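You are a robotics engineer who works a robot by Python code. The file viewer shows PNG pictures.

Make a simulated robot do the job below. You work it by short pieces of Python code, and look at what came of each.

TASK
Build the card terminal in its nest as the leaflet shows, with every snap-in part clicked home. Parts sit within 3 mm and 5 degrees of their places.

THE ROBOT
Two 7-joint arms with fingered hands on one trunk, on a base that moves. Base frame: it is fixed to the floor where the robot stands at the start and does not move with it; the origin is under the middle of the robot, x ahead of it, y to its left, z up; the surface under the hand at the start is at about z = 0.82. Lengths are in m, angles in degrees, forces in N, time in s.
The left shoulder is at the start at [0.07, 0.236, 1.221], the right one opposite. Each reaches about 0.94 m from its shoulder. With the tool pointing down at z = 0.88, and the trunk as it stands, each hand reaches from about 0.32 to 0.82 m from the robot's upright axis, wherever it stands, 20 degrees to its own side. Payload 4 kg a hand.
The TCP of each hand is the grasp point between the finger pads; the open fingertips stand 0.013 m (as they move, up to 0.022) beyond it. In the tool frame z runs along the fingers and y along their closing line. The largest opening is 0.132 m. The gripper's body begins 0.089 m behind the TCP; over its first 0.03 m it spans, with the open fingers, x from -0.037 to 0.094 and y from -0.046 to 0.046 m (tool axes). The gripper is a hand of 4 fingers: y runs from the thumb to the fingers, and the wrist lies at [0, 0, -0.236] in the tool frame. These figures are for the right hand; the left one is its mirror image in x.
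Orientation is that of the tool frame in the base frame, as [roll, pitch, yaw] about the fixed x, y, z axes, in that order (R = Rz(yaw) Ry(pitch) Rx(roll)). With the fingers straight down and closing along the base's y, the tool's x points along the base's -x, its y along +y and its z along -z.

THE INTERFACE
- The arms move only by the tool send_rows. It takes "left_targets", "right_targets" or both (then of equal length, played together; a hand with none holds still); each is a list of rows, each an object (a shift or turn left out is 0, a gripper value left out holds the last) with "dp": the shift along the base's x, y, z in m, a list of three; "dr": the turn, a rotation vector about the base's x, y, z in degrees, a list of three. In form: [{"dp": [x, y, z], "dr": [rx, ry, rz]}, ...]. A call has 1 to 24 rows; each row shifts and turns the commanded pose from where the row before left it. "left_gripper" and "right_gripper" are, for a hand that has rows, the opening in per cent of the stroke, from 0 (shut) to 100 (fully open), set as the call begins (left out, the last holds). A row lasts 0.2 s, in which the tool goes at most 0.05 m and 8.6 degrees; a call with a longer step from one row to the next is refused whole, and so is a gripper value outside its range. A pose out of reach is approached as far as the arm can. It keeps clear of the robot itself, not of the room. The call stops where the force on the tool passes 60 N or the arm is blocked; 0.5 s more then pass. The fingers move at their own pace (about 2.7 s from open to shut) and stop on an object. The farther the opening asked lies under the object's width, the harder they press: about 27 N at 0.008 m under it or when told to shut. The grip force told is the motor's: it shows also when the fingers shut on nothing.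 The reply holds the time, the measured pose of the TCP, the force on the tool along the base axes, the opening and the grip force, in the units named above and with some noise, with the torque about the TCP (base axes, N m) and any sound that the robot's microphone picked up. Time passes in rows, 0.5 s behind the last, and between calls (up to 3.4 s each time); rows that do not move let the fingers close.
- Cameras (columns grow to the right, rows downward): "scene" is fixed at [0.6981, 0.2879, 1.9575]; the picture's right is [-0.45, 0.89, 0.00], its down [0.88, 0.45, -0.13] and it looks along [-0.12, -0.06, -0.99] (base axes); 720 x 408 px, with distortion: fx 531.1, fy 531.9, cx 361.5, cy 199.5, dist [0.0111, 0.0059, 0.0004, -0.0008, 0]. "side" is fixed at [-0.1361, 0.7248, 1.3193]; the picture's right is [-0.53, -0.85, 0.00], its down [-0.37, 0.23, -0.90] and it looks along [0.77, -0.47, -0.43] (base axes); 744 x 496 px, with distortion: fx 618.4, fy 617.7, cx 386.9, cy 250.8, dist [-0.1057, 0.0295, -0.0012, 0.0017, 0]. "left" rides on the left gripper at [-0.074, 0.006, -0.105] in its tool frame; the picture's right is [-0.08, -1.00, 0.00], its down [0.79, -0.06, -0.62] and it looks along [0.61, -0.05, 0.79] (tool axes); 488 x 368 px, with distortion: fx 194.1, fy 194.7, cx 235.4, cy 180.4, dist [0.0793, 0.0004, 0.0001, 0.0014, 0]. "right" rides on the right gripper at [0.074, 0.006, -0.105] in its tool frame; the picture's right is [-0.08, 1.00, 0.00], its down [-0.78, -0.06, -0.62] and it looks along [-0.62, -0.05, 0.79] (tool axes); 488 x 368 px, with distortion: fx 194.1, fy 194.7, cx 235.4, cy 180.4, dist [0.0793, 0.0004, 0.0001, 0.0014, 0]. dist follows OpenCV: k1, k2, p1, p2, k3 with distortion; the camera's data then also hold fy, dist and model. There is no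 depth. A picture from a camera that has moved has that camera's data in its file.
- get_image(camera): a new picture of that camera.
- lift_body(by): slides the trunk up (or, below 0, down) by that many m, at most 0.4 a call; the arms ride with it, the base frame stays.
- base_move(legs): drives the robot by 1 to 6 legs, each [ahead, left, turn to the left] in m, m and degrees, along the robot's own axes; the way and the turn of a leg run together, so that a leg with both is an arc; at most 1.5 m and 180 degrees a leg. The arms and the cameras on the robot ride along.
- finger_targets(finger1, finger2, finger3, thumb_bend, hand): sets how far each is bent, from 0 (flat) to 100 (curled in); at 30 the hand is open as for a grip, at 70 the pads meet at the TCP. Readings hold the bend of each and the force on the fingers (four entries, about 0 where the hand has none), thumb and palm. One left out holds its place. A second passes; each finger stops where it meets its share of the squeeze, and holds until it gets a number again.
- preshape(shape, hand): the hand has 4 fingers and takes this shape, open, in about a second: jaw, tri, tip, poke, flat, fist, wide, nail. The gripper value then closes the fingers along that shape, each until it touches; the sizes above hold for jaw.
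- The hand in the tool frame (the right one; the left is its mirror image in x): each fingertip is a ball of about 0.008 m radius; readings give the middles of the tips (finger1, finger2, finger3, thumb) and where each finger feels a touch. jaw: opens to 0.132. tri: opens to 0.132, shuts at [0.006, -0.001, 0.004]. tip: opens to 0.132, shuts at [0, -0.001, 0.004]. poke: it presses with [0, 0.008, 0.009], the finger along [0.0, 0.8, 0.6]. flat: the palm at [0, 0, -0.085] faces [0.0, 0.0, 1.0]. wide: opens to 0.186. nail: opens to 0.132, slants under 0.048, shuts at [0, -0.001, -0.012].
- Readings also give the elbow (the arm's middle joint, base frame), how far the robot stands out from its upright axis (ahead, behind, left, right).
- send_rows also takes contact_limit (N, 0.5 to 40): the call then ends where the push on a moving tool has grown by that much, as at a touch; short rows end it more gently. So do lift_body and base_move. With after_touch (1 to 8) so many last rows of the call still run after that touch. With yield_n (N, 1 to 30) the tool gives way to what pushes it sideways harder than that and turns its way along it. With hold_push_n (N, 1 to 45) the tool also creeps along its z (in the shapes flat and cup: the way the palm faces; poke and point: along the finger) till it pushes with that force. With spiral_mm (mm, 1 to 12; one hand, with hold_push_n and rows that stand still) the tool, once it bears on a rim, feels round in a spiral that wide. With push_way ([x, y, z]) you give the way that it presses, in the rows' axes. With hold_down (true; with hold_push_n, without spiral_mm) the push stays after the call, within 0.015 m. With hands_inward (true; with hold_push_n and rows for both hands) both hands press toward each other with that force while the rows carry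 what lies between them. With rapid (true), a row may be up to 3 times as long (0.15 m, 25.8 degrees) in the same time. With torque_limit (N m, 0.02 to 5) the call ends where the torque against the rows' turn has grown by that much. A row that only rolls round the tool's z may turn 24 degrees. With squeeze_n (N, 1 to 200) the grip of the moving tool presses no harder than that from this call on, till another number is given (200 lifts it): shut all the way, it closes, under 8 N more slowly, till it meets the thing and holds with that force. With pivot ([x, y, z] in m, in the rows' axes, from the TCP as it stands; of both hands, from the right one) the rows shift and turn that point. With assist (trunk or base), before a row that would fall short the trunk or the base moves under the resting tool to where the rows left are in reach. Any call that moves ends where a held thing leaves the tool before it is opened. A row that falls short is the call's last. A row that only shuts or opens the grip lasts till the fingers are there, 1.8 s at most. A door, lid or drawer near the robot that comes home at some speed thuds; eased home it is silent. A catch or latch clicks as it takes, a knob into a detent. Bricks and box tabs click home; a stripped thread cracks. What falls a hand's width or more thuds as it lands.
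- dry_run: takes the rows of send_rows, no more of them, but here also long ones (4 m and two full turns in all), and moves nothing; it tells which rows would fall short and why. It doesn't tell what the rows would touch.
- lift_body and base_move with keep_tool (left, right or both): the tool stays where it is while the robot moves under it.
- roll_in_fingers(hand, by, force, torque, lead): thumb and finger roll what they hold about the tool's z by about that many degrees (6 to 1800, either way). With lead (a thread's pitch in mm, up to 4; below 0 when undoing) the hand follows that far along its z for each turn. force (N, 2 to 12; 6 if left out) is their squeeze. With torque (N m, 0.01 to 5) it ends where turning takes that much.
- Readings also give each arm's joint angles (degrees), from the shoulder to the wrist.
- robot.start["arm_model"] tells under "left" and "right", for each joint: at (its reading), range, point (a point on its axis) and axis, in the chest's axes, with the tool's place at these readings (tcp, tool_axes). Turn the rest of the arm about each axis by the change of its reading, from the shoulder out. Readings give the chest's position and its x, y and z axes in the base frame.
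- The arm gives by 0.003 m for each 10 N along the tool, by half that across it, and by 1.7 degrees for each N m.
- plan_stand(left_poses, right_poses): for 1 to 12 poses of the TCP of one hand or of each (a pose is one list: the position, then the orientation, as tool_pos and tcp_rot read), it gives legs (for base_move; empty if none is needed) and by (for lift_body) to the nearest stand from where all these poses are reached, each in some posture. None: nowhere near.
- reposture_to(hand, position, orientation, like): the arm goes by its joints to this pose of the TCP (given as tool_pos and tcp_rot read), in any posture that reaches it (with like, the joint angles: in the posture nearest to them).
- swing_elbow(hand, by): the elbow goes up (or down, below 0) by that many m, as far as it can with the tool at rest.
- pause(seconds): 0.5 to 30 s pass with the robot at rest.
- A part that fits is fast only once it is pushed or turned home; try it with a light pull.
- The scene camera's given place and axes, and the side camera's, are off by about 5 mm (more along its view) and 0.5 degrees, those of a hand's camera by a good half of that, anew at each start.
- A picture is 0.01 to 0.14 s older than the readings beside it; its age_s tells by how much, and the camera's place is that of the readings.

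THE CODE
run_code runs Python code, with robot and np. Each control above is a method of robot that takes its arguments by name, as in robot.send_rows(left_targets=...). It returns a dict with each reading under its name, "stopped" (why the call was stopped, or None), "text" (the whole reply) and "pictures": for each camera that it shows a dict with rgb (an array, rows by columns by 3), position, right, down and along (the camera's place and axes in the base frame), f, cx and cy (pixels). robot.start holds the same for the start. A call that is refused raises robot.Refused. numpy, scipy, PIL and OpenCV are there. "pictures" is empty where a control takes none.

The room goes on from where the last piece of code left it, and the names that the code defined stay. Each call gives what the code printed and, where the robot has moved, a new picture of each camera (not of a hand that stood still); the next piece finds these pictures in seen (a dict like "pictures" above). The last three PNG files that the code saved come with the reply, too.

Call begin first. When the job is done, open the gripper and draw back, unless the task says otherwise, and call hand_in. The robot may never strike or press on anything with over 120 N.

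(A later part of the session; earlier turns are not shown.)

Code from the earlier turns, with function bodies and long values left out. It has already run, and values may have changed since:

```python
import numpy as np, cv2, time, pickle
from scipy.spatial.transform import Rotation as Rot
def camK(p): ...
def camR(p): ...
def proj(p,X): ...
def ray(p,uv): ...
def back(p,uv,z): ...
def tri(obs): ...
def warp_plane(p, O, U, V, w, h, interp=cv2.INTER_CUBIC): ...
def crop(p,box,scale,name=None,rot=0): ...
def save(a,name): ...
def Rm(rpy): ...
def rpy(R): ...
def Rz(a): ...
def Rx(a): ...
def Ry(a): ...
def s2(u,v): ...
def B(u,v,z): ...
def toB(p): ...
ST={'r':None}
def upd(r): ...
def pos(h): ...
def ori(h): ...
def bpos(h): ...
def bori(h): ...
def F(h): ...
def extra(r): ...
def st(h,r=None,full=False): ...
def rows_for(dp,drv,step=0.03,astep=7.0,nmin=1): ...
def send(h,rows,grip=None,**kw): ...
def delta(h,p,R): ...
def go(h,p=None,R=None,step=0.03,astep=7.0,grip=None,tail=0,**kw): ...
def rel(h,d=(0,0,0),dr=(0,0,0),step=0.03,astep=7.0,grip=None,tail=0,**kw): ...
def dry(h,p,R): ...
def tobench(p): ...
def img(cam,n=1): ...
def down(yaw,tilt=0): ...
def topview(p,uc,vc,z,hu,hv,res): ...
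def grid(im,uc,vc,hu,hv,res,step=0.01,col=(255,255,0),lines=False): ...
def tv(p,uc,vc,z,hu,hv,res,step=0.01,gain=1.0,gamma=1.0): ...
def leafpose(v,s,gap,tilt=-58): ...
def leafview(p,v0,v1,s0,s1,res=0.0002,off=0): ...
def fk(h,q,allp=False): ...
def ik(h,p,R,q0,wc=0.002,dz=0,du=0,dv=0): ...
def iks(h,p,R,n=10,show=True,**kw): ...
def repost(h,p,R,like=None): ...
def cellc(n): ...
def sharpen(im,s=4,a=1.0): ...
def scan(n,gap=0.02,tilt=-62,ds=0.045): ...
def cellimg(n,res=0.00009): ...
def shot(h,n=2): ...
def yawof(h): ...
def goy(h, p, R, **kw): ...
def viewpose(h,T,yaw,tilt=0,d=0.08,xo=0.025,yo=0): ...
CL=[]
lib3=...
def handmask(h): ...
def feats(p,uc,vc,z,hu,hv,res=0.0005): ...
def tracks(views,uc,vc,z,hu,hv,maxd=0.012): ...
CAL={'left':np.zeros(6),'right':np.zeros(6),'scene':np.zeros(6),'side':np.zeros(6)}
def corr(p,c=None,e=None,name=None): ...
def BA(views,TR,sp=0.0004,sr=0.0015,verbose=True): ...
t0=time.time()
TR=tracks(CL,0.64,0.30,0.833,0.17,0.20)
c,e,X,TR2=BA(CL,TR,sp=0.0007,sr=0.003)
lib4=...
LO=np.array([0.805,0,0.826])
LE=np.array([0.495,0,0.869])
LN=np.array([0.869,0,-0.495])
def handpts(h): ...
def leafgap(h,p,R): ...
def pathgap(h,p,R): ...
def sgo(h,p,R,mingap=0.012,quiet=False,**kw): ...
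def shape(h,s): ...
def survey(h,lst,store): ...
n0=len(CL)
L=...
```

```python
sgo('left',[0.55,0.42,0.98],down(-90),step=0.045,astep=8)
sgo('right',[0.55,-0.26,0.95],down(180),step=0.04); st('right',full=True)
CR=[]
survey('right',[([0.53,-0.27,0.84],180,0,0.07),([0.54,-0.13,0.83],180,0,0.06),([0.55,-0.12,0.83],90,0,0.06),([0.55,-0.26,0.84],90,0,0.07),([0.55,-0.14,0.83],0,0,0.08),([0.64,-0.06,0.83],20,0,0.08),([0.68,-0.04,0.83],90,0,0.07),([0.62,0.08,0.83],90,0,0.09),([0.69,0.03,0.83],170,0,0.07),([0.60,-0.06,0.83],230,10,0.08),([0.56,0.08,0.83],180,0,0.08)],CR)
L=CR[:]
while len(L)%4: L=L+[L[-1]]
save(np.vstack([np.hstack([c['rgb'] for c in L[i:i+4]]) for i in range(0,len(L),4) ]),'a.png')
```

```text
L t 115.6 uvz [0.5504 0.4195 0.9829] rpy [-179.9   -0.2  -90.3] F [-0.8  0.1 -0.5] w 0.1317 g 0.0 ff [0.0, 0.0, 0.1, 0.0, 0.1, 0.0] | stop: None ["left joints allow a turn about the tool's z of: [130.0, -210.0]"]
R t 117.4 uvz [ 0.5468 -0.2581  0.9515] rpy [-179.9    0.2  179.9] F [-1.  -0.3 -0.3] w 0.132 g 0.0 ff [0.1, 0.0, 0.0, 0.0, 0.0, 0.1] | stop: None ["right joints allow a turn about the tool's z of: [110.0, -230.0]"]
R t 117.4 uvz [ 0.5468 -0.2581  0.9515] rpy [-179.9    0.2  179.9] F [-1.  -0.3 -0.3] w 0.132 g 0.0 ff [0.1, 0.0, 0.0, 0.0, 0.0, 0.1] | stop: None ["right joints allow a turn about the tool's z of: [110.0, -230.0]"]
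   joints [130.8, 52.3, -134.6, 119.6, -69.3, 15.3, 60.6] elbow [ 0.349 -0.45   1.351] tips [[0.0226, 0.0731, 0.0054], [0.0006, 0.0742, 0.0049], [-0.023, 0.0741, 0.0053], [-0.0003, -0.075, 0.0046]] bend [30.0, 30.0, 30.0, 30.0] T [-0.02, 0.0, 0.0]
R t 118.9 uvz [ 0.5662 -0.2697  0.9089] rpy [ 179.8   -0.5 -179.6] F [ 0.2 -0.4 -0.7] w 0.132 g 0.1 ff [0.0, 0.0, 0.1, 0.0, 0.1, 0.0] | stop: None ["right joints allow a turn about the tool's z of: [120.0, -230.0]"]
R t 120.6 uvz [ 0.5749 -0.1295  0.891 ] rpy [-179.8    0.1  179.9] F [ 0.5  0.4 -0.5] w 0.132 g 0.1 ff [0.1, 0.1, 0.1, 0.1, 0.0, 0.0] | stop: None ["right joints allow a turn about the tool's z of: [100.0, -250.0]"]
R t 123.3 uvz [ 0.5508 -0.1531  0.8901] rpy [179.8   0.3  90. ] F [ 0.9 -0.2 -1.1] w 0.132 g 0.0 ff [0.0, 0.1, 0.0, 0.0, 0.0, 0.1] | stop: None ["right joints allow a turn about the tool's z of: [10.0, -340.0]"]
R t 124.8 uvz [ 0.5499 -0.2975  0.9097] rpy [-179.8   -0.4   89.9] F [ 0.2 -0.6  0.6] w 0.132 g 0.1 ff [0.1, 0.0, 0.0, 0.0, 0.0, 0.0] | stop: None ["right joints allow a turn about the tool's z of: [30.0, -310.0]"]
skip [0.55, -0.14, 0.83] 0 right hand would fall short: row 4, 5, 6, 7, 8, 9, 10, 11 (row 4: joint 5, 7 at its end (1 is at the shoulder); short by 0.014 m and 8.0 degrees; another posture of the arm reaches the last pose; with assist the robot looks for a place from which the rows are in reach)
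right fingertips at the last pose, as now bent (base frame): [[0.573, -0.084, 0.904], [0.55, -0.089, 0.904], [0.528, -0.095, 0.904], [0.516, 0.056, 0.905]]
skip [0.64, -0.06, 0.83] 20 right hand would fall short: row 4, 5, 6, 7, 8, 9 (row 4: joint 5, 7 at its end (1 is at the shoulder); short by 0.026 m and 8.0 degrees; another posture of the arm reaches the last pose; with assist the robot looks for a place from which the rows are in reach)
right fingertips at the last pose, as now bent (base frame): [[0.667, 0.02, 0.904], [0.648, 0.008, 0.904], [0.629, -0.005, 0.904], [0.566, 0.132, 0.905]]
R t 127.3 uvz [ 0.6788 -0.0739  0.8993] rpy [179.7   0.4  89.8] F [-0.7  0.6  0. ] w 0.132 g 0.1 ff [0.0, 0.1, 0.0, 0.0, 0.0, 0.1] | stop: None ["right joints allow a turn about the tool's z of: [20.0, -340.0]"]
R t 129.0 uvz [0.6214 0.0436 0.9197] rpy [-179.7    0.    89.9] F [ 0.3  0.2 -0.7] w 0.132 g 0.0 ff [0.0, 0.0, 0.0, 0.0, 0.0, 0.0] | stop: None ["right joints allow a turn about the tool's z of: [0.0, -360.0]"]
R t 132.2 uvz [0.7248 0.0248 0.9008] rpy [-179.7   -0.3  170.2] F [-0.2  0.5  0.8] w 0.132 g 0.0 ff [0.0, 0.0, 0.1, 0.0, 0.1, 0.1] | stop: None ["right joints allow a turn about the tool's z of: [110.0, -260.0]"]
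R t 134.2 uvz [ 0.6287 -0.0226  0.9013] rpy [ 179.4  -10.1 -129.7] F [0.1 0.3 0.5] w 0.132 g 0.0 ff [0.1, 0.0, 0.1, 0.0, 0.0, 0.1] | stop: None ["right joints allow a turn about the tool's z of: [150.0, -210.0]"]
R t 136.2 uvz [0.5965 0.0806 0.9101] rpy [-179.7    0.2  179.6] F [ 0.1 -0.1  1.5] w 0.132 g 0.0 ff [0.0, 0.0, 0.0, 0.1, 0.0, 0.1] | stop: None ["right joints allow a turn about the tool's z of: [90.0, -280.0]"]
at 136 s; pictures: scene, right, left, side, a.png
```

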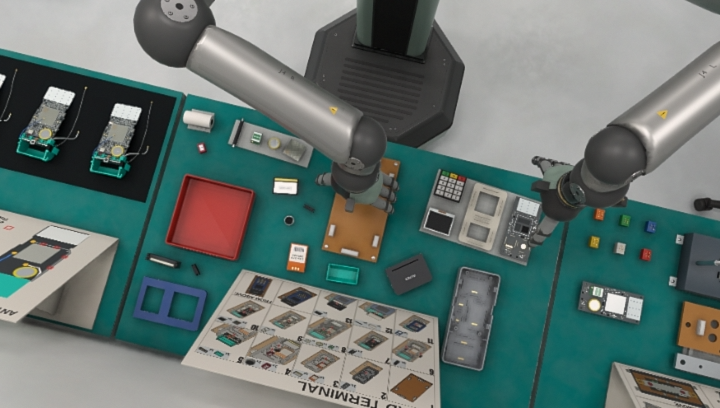

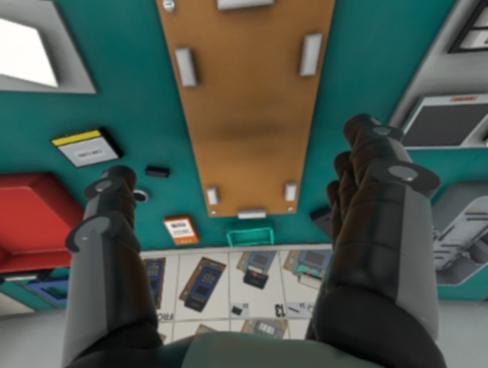

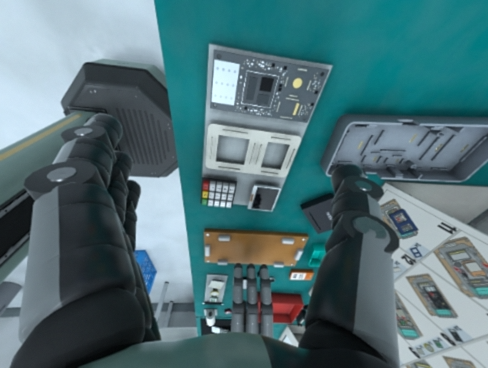

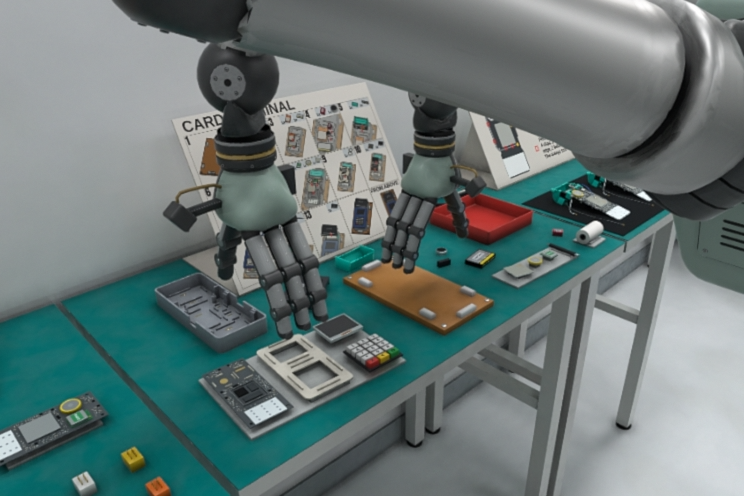

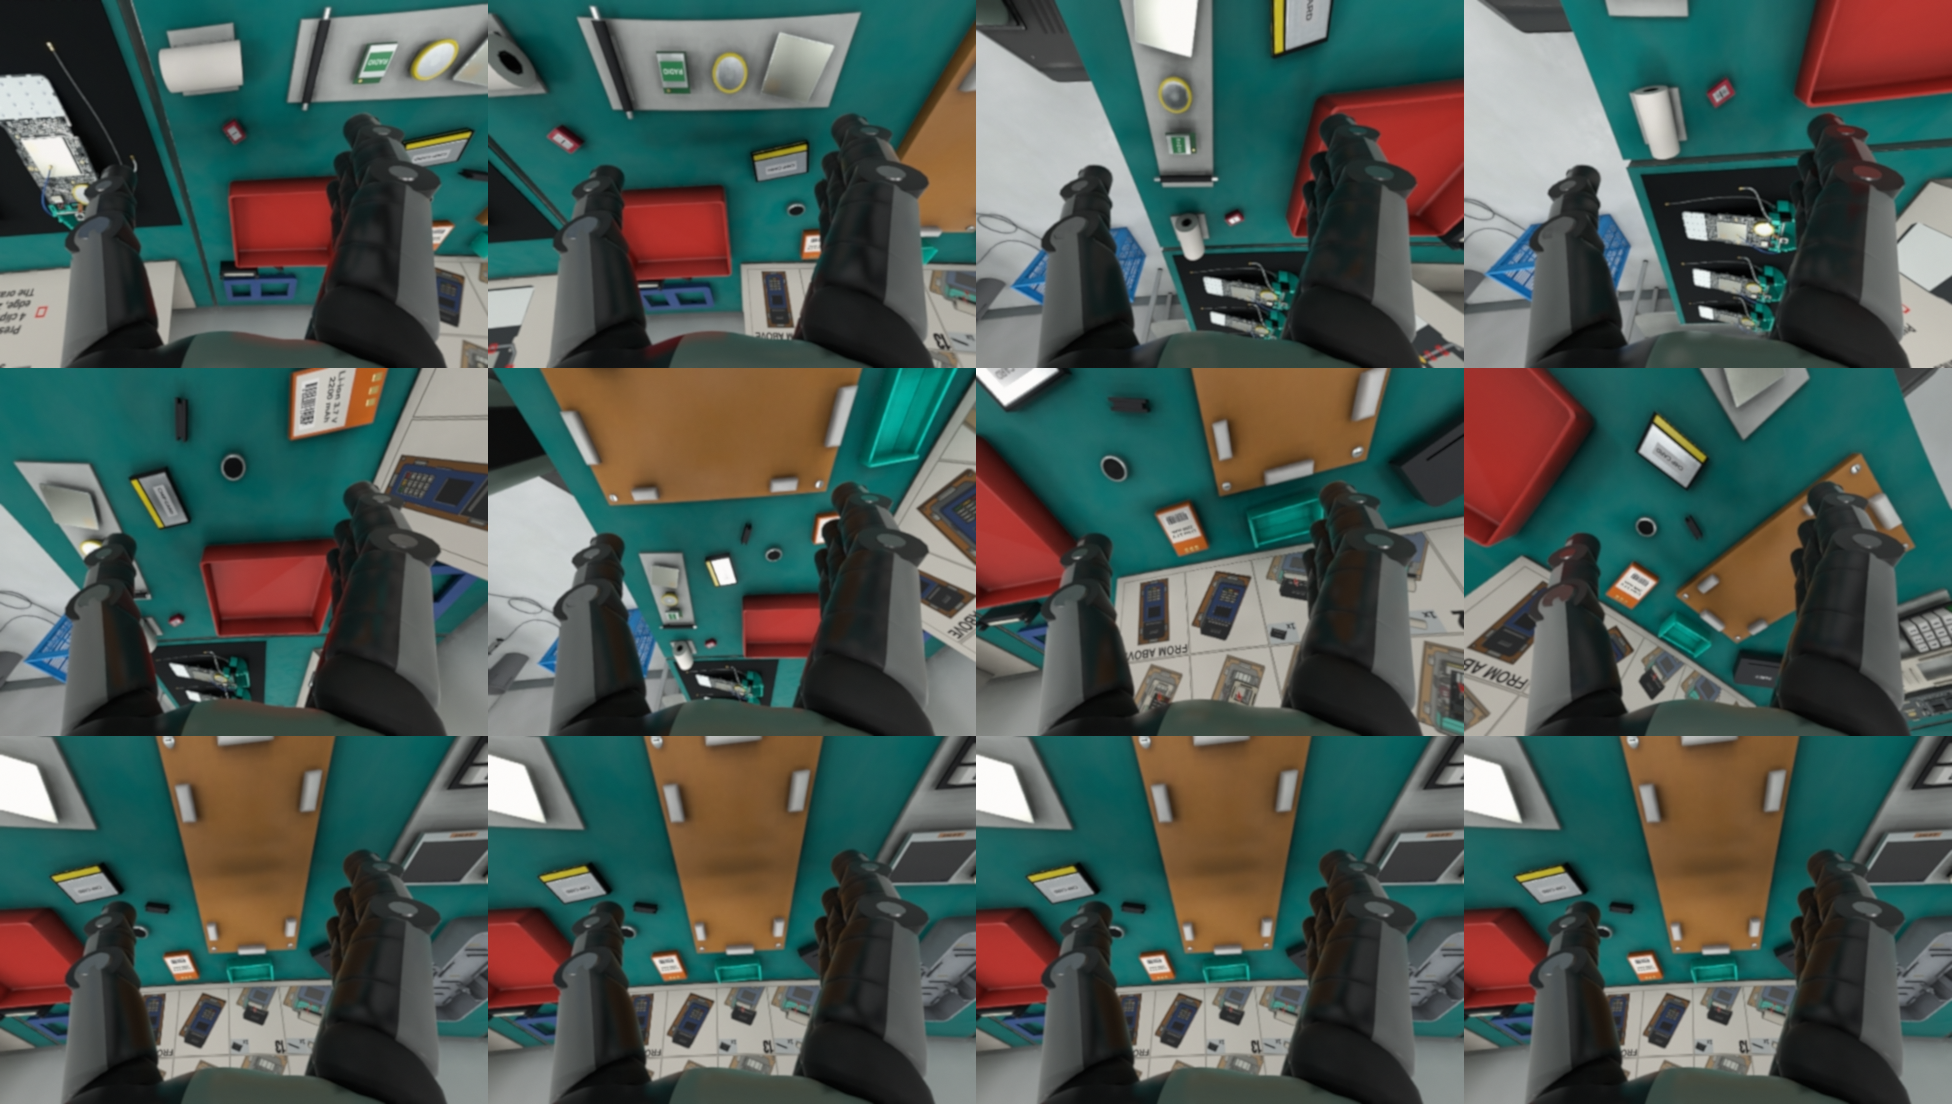

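```python
n0=len(CR)
survey('right',[([0.62,0.05,0.83],270,0,0.08),([0.58,-0.10,0.83],300,0,0.08),([0.56,-0.12,0.83],350,0,0.08),([0.60,-0.12,0.83],270,0,0.08),([0.72,-0.25,0.83],180,0,0.08),([0.80,-0.27,0.83],180,-15,0.07),([0.84,-0.27,0.83],150,-20,0.07),([0.83,-0.25,0.83],210,-20,0.08)],CR)
st('right',full=True)
L=CR[n0:]
while len(L)%4: L=L+[L[-1]]
save(np.vstack([np.hstack([c['rgb'] for c in L[i:i+4]]) for i in range(0,len(L),4) ]),'a.png')
pickle.dump((CL,CR),open('views.pkl','wb'))
```

```text
R t 139.0 uvz [0.6198 0.0839 0.9105] rpy [179.8  -0.1 -89.9] F [-0.2  0.5 -0.4] w 0.132 g 0.1 ff [0.0, 0.0, 0.0, 0.1, 0.1, 0.0] | stop: None ["right joints allow a turn about the tool's z of: [180.0, -190.0]"]
R t 140.8 uvz [ 0.5633 -0.0701  0.9096] rpy [-180.    -0.1  -60. ] F [-0.4  0.3  0.1] w 0.132 g 0.1 ff [0.1, 0.1, 0.0, 0.0, 0.1, 0.0] | stop: None ["right joints allow a turn about the tool's z of: [210.0, -140.0]"]
R t 142.8 uvz [ 0.5252 -0.1147  0.9108] rpy [179.9   0.4 -10.1] F [-0.3  0.2 -0.3] w 0.132 g 0.1 ff [0.0, 0.0, 0.1, 0.0, 0.0, 0.0] | stop: None ["right joints allow a turn about the tool's z of: [260.0, -90.0]"]
R t 145.1 uvz [ 0.5996 -0.0837  0.9089] rpy [179.9  -0.1 -89.8] F [-0.7 -0.3  0. ] w 0.132 g 0.0 ff [0.0, 0.0, 0.0, 0.1, 0.0, 0.0] | stop: None ["right joints allow a turn about the tool's z of: [190.0, -170.0]"]
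R t 148.1 uvz [ 0.7544 -0.2505  0.9108] rpy [-179.5   -0.2  179.8] F [-0.1 -0.5 -0.5] w 0.132 g 0.0 ff [0.0, 0.1, 0.0, 0.1, 0.1, 0.1] | stop: None ["right joints allow a turn about the tool's z of: [140.0, -220.0]"]
R t 149.3 uvz [ 0.8172 -0.2692  0.9057] rpy [179.8  15.1 180. ] F [-0.9  0.4  1. ] w 0.132 g 0.0 ff [0.0, 0.1, 0.0, 0.0, 0.0, 0.0] | stop: None ["right joints allow a turn about the tool's z of: [160.0, -220.0]"]
R t 150.8 uvz [ 0.8484 -0.2751  0.9082] rpy [-179.8   19.8  150.1] F [ 0.4 -0.4 -1. ] w 0.132 g 0.1 ff [0.0, 0.0, 0.0, 0.1, 0.1, 0.0] | stop: None ["right joints allow a turn about the tool's z of: [130.0, -250.0]"]
R t 152.7 uvz [ 0.834  -0.2465  0.9163] rpy [ 179.5   19.9 -149.9] F [ 0.   0.  -0.1] w 0.132 g 0.1 ff [0.0, 0.0, 0.1, 0.1, 0.0, 0.0] | stop: None ["right joints allow a turn about the tool's z of: [190.0, -190.0]"]
R t 152.7 uvz [ 0.834  -0.2465  0.9163] rpy [ 179.5   19.9 -149.9] F [ 0.   0.  -0.1] w 0.132 g 0.1 ff [0.0, 0.0, 0.1, 0.1, 0.0, 0.0] | stop: None ["right joints allow a turn about the tool's z of: [190.0, -190.0]"]
   joints [102.6, 33.7, -120.7, 62.0, -52.2, 20.0, 5.3] elbow [ 0.459 -0.357  1.274] tips [[0.0226, 0.0731, 0.0054], [0.0006, 0.0742, 0.0049], [-0.023, 0.0741, 0.0053], [-0.0003, -0.075, 0.0046]] bend [30.0, 30.0, 30.0, 30.0] T [-0.03, -0.01, -0.04]
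at 153 s; pictures: scene, right, side, a.png
```

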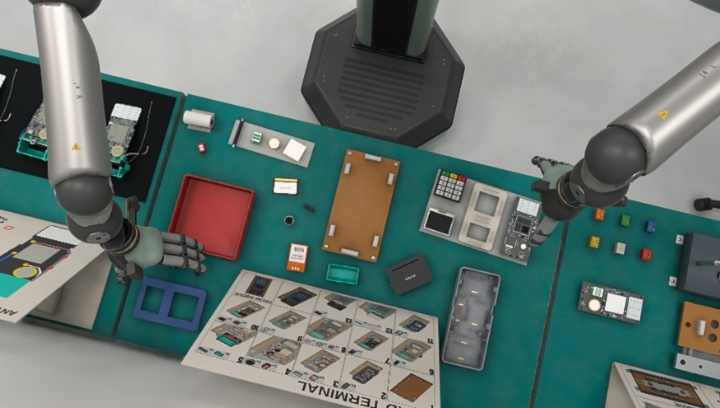

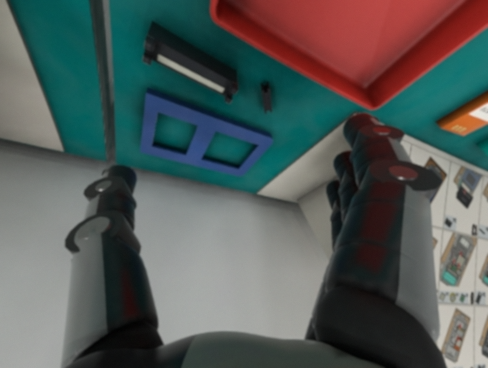

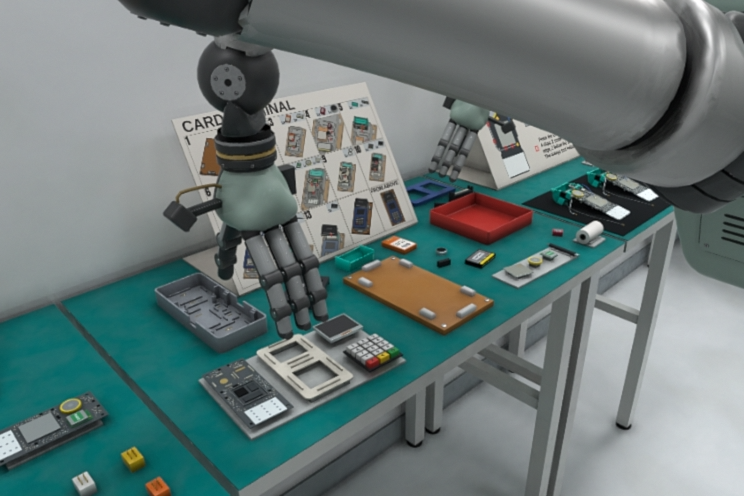

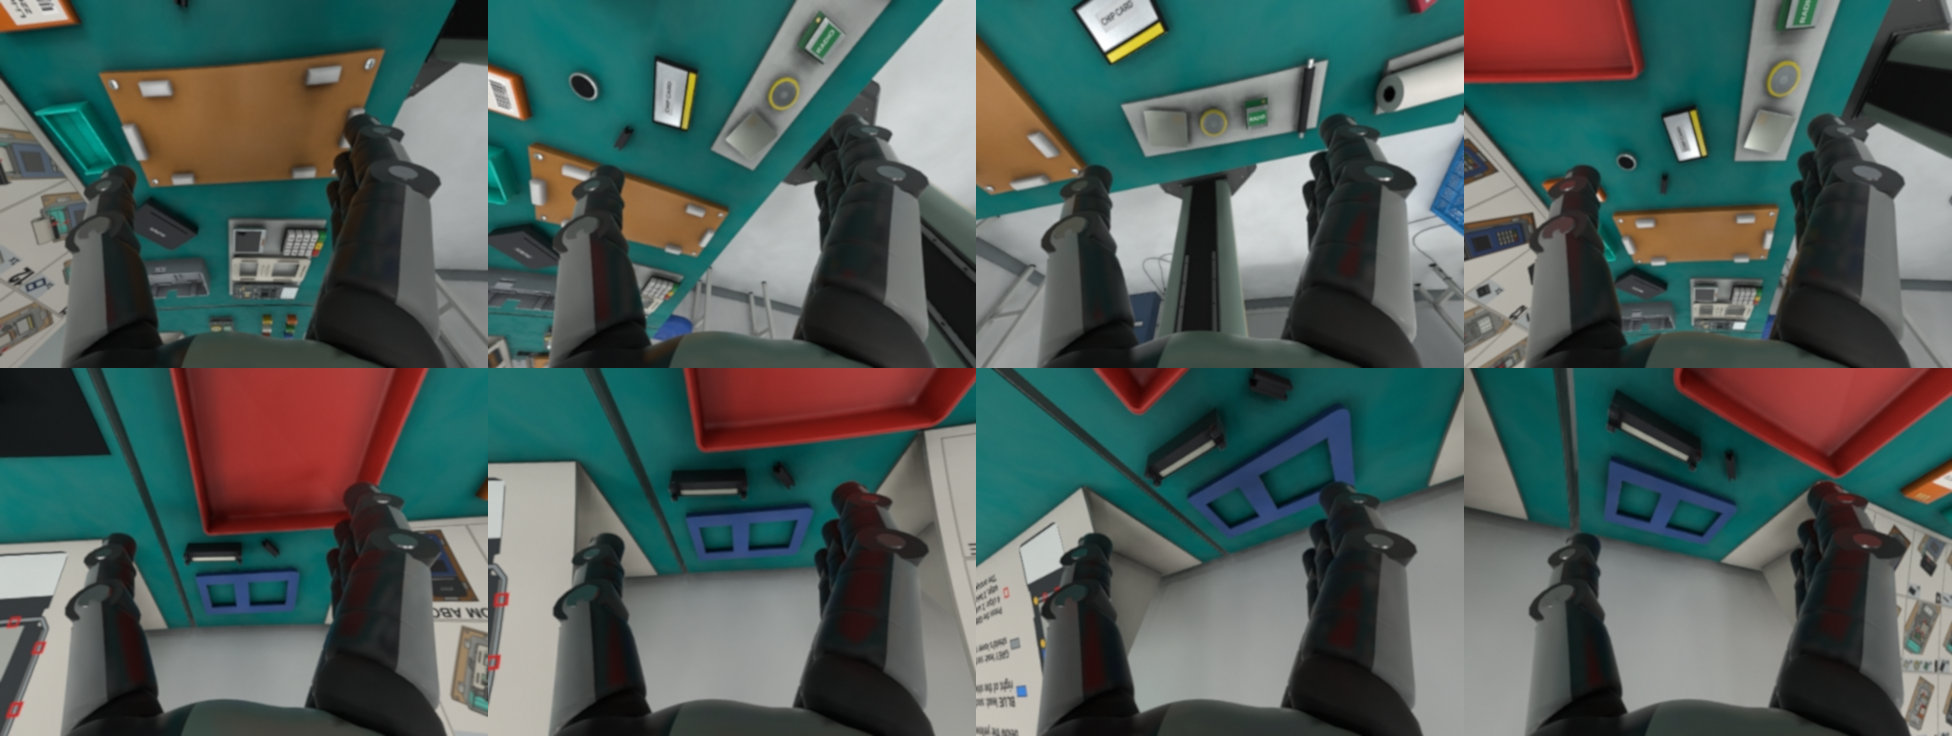

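```python
lib5=r'''
from scipy.spatial import cKDTree
PL_B=(np.array([0.96,0.50,0.832]),np.array([0,-1.,0]),np.array([-1.,0,0]),0.88,0.50)
PL_L=(LO+LE*0.30+np.array([0,0.30,0]),np.array([0,-1.,0]),-LE,0.425,0.30)
def feats2(p,PL,res=0.0006,excl=None):
    O,U,V,W,H=PL; w=int(W/res); h=int(H/res)
    j,i=np.meshgrid(np.arange(w),np.arange(h)); X=O+j[...,None]*U*res+i[...,None]*V*res
    uv=np.nan_to_num(proj(p,X),nan=-100).astype(np.float32)
    D=X-np.array(p['position']); dn=np.linalg.norm(D,axis=2); N=np.cross(U,V); cs=np.abs(D@N)/dn
    im=cv2.remap(p['rgb'],uv[...,0],uv[...,1],cv2.INTER_CUBIC)
    hm=p.get('mask')
    if hm is None:
        hm=handmask(0) if p['hand'] in('left','right') else np.full(p['rgb'].shape[:2],255,np.uint8)
        if p['hand']=='left':
            cv2.fillPoly(hm,[np.array([[60,105],[135,105],[175,330],[10,330],[10,170]])],0); cv2.fillPoly(hm,[np.array([[320,155],[390,155],[420,330],[295,330]])],0)
        if p['hand']=='right':
            hm=np.zeros((368,488),np.uint8); hm[3:300,3:485]=255
            cv2.fillPoly(hm,[np.array([[335,105],[410,110],[455,180],[455,330],[295,330]])],0); cv2.fillPoly(hm,[np.array([[145,155],[75,155],[50,330],[175,330]])],0)
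    mk=cv2.remap(hm,uv[...,0],uv[...,1],cv2.INTER_NEAREST)
    mk[(dn/p['f']/cs>0.0028)|((D@np.array(p['along']))/dn<0.5)]=0
    if PL is PL_B: mk[(X[...,0]>0.797)&(X[...,1]<0.305)&(X[...,1]>-0.135)]=0
    mk=cv2.erode(mk,np.ones((11,11),np.uint8))
    g=cv2.cvtColor(im,cv2.COLOR_RGB2GRAY)
    kp,de=cv2.SIFT_create(contrastThreshold=0.02).detectAndCompute(g,mk)
    keep=[i for i,k in enumerate(kp) if k.size<14]
    if not keep: return np.zeros((0,3)),np.zeros((0,2)),np.zeros((0,128))
    xy=np.array([kp[i].pt for i in keep])-0.25; de=de[keep]
    X=O+xy[:,:1]*U*res+xy[:,1:]*V*res
    return X,proj(p,X),de
def match(A,Bq,maxd):
    if len(A[0])==0 or len(Bq[0])==0: return []
    from scipy.spatial.distance import cdist
    D=cdist(A[2],Bq[2]); D[cdist(A[0],Bq[0])>maxd]=1e9; out=[]
    D=np.c_[D,np.full(len(D),1e9)]
    o=np.argsort(D,axis=1)[:,:2]; am=D.argmin(0)
    for a in range(len(D)):
        if D[a,o[a,0]]<200 and D[a,o[a,0]]<0.7*D[a,o[a,1]] and am[o[a,0]]==a: out.append((a,int(o[a,0])))
    return out
def tracks2(FS,maxd=0.010):
    par={}
    def fd(a):
        while par.setdefault(a,a)!=a: a=par[a]
        return a
    for i in range(len(FS)):
        for j in range(i+1,len(FS)):
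            for a,b in match(FS[i],FS[j],maxd): par[fd((i,a))]=fd((j,b))
    T={}
    for k in list(par): T.setdefault(fd(k),[]).append(k)
    out=[];seen_=set()
    for t in T.values():
        vs=[a for a,b in t]
        t=[(a,b) for a,b in t if vs.count(a)==1]
        if len(t)>=3:
            key=(t[0][0],tuple(np.round(FS[t[0][0]][1][t[0][1]],1)))
            if key in seen_: continue
            seen_.add(key); out.append([(a,FS[a][1][b]) for a,b in t])
    return out
'''
open('lib5.py','w').write(lib5); exec(lib5)
t0=time.time()
VW=CL+CR
FB=[feats2(corr(p),PL_B) for p in VW]; FL=[feats2(corr(p),PL_L) for p in VW]
print([len(f[0]) for f in FB],[len(f[0]) for f in FL],time.time()-t0)
TB=tracks2(FB); TL=tracks2(FL,0.006); print(len(TB),len(TL),time.time()-t0)
c,e,X,TR2=BA(VW,TB+TL,sp=0.0007,sr=0.002)
for h in c: print(h,c[h][:3]*1000,np.degrees(c[h][3:]))
cnt=np.bincount([a for t in TR2 for a,uv in t],minlength=len(VW))
print(np.c_[cnt,e[:,:3]*1000,np.degrees(e[:,3:])].round(2)); print(time.time()-t0)
```

```text
[603, 396, 713, 432, 354, 330, 489, 510, 347, 285, 296, 227, 300, 310, 181, 115, 112, 83, 143, 106, 96, 126, 148, 91, 113, 161, 99, 110, 145, 72, 28, 119, 51, 81, 111, 77, 74, 79, 62, 62, 15, 23, 24, 28] [51, 0, 0, 25, 20, 3, 0, 0, 0, 48, 25, 77, 58, 272, 37, 376, 328, 118, 40, 105, 326, 75, 0, 139, 204, 0, 0, 0, 12, 0, 0, 28, 49, 212, 28, 56, 86, 0, 0, 37, 37, 9, 0, 0] 46.88382029533386
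405 145 50.043254375457764
obs 2272 median px 0.2
obs 2027 median px 0.18
obs 2015 median px 0.18
left [ 1.1443 -2.3748  1.5582] [-0.1116 -0.0024  0.2849]
right [ 1.8661 -2.0435  1.6428] [ 0.2239  0.0167 -0.0666]
[[108.     1.33  -0.37   0.45  -0.09  -0.05  -0.03]
 [ 56.    -0.01   1.     0.72   0.03   0.01   0.03]
 [107.    -1.29  -1.13  -0.31  -0.02  -0.03  -0.04]
 [ 96.    -0.44   0.33  -0.24  -0.06  -0.04  -0.04]
 [ 86.    -0.01   0.26  -1.01   0.02   0.02   0.08]
 [ 87.     0.86  -0.16  -0.15  -0.02  -0.02   0.  ]
 [103.    -0.51   0.11   0.49   0.13   0.06   0.07]
 [104.    -0.29   0.34   0.41  -0.04   0.01  -0.06]
 [ 75.     0.56  -0.48  -0.34   0.01   0.04   0.03]
 [ 94.     0.12  -0.13   0.96  -0.05  -0.07   0.09]
 [ 41.    -0.05   0.11   0.03  -0.03  -0.01  -0.01]
 [ 31.     0.11  -0.21  -0.66   0.03   0.03  -0.09]
 [ 26.     0.59   0.77  -0.67   0.02  -0.06   0.01]
 [ 81.    -0.02   0.69   0.93  -0.01  -0.07   0.  ]
 [ 20.    -1.12  -0.74   0.77  -0.05   0.03   0.01]
 [ 76.     0.68   0.44  -0.43   0.01  -0.02  -0.02]
 [ 72.    -0.27   0.23   0.23  -0.01  -0.01   0.02]
 [ 61.    -1.15  -0.1   -0.92   0.04   0.08   0.01]
 [ 18.     0.04   0.25   0.18   0.03  -0.01   0.03]
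 [ 50.     0.03  -0.79   0.52   0.     0.04   0.12]
 [ 64.     0.51   0.76  -0.83  -0.01   0.07  -0.02]
 [ 40.    -0.92  -1.36   0.27  -0.02  -0.05  -0.11]
 [ 18.    -0.94   0.55   0.21   0.01   0.02  -0.12]
 [ 45.     0.15  -0.62  -0.65   0.03   0.05   0.01]
 [ 43.     0.39   0.23  -0.41   0.03  -0.02   0.04]
 [ 39.     0.15  -1.11   0.58  -0.06  -0.03   0.02]
 [ 11.    -0.21  -0.06   0.07  -0.02   0.    -0.02]
 [  5.     0.05   0.15  -0.29  -0.01   0.    -0.02]
 [ 17.     0.16   0.3    0.33   0.02   0.03   0.03]
 [ 13.    -0.43  -0.42   0.24  -0.05   0.02   0.03]
 [  3.    -0.5   -0.18  -0.02  -0.01   0.02   0.01]
 [ 39.     0.47   0.19  -0.36   0.02   0.     0.03]
 [ 30.    -0.2   -0.63  -1.1   -0.     0.03  -0.09]
 [ 59.     0.11   0.63   0.38  -0.03  -0.06   0.01]
 [ 40.     0.22  -0.04   0.49   0.03  -0.03   0.01]
 [ 57.     0.1    0.34  -0.27   0.03   0.02   0.08]
 [ 44.     0.13   0.28   0.37  -0.02   0.06  -0.07]
 [ 17.     0.41  -0.06   0.41   0.02  -0.03  -0.01]
 [  7.     1.35   0.11  -0.6   -0.    -0.05  -0.07]
 [ 18.     0.08   0.36  -0.22  -0.03  -0.01   0.03]
 [  8.    -0.31   0.2    0.42   0.03   0.     0.06]
 [  3.     0.86  -0.17   1.     0.02  -0.06  -0.03]
 [  2.    -0.21   0.29  -0.3    0.01   0.01  -0.  ]
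 [  1.    -0.63  -0.17  -0.69  -0.02   0.04   0.01]]
67.3449981212616
at 153 s; pictures: none, as the robot has not moved
```

```python
CAL.update(c)
V=[corr(p,None,e[i]) for i,p in enumerate(VW)]
MAPX=X.copy(); MAPT=TR2
pickle.dump((CAL,V,MAPX,MAPT),open('cal.pkl','wb'))
def sweep(views,uc,vc,hu,hv,zs,res=0.0003,ret=False):
    sc=[]
    for z in zs:
        G=[]
        for p in views:
            g=cv2.cvtColor(topview(p,uc,vc,z,hu,hv,res),cv2.COLOR_RGB2GRAY).astype(np.float32)
            g=cv2.GaussianBlur(g,(0,0),1.5)-cv2.GaussianBlur(g,(0,0),8); g-=g.mean(); G.append(g.ravel()/(np.linalg.norm(g)+1e-6))
        G=np.array(G); C=G@G.T; n=len(G); sc.append((C.sum()-n)/(n*n-n))
    sc=np.array(sc); i=sc.argmax()
    return round(float(zs[i]),4),round(float(sc[i]),2)
ZS=np.arange(0.81,0.875,0.0002)
print('shell floor',sweep([V[i] for i in (10,11,12,13,14)],0.735,0.36,0.008,0.012,ZS),sweep([V[i] for i in (10,11,12,13,14)],0.797,0.372,0.006,0.012,ZS))
print('screw',sweep([V[i] for i in (15,16,24,25)],0.715,0.137,0.005,0.005,ZS))
print('battery',sweep([V[i] for i in (19,20,21,24,25)],0.745,-0.02,0.015,0.012,ZS))
print('reader',sweep([V[i] for i in (18,19,22)],0.613,-0.082,0.008,0.018,ZS))
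print('radio',sweep([V[i] for i in (18,22,28,29)],0.523,-0.171,0.008,0.007,ZS))
print('board',sweep([V[i] for i in (0,1,2,6,7)],0.62,0.43,0.02,0.02,ZS))
print('keys',sweep([V[i] for i in (3,4,5,9)],0.53,0.262,0.02,0.02,ZS))
ims=[tv(V[i],0.788,0.362,0.8245,0.115,0.06,0.0002,gamma=0.8) for i in (10,11,14)]
save(np.hstack(ims),'a.png')
ims=[tv(V[i],0.788,0.362,0.85,0.115,0.06,0.0002,gamma=0.8) for i in (10,11,14)]
save(np.hstack(ims),'b.png')
```

```text
shell floor (0.8232, 0.88) (0.8228, 0.83)
screw (0.8314, 0.3)
battery (0.8312, 0.91)
reader (0.8294, 0.89)
radio (0.8372, 0.86)
board (0.835, 0.86)
keys (0.8426, 0.97)
at 153 s; pictures: a.png, b.png
```

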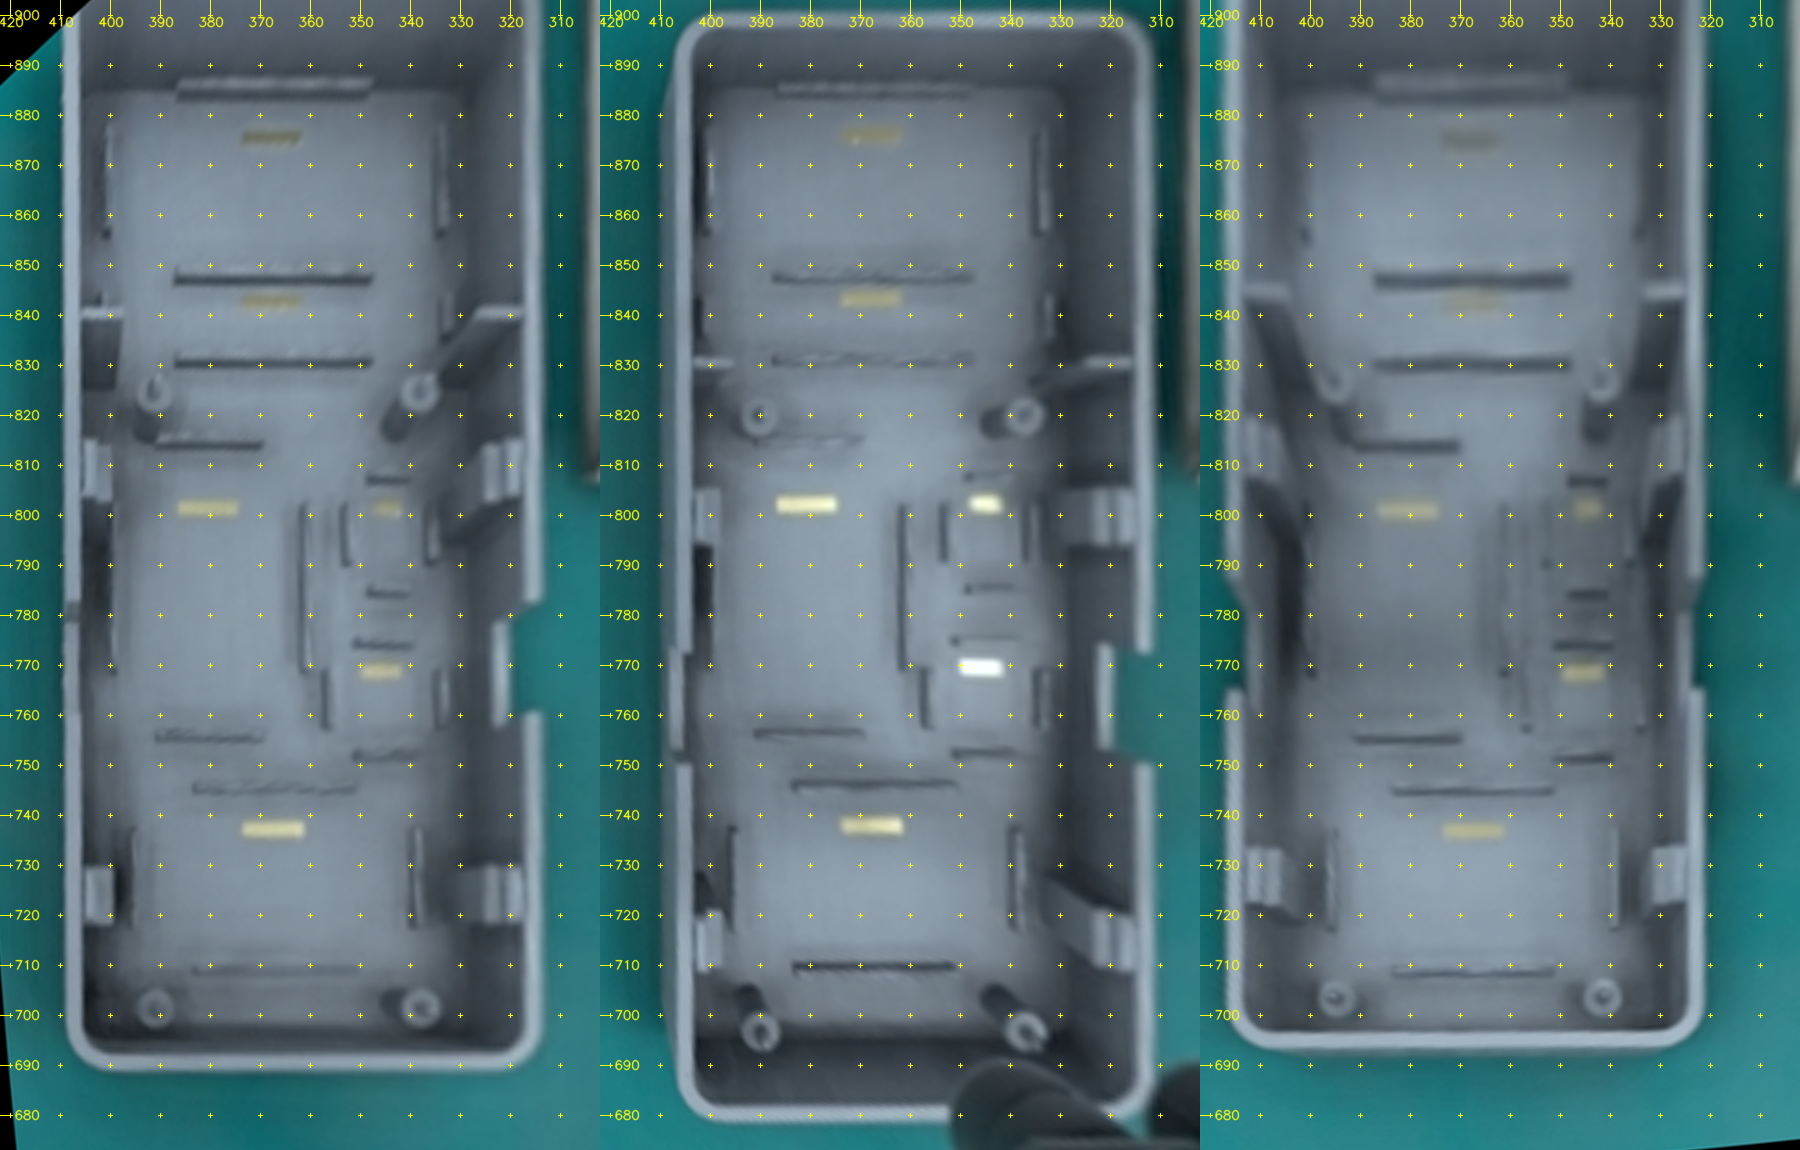

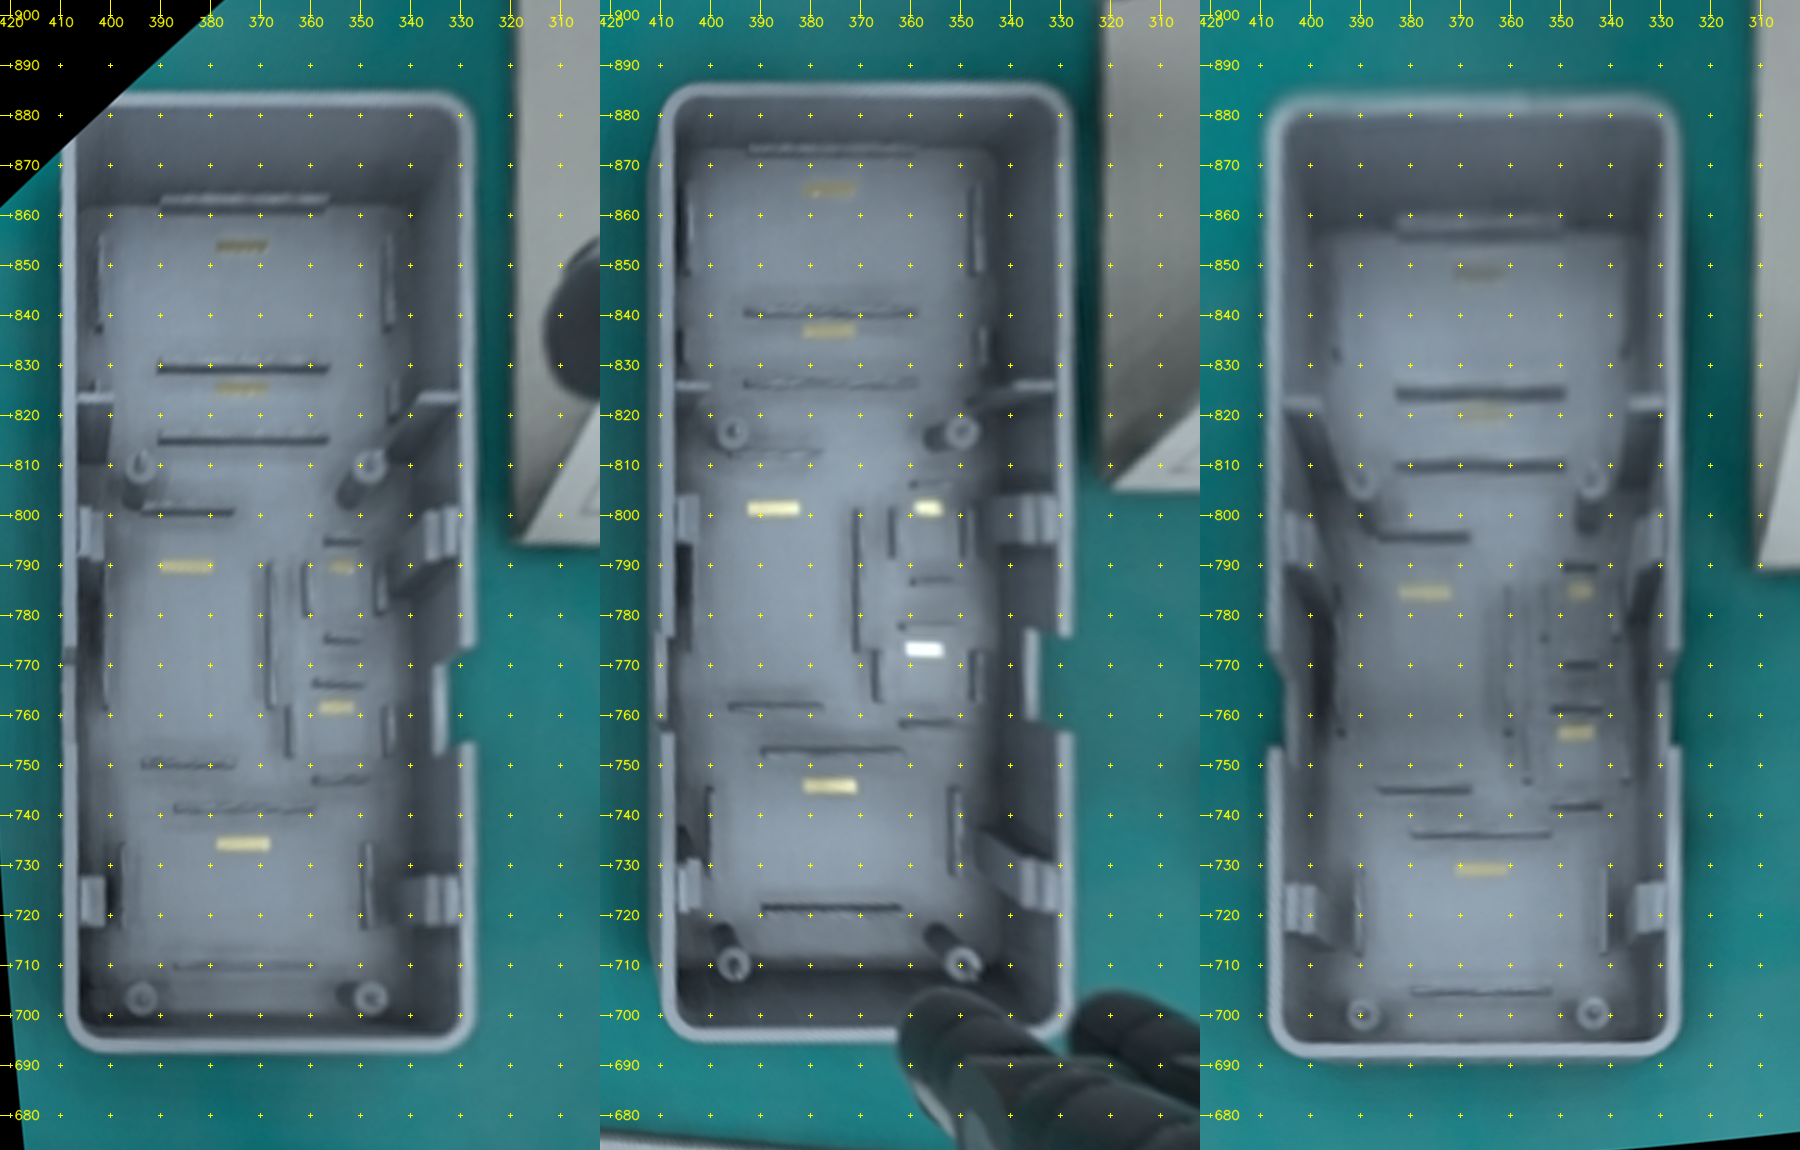

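```python
ims=[tv(V[11],0.790,0.367,z,0.105,0.05,0.00018,gamma=0.8) for z in (0.8228,0.846)]+[tv(V[14],0.790,0.367,0.846,0.105,0.05,0.00018,gamma=0.8)]
save(np.hstack(ims),'a.png')
ims=[tv(V[i],0.612,0.086,0.830,0.125,0.07,0.00022) for i in (17,23,36)]
save(np.hstack(ims),'b.png')
```

```text
at 153 s; pictures: a.png, b.png
```

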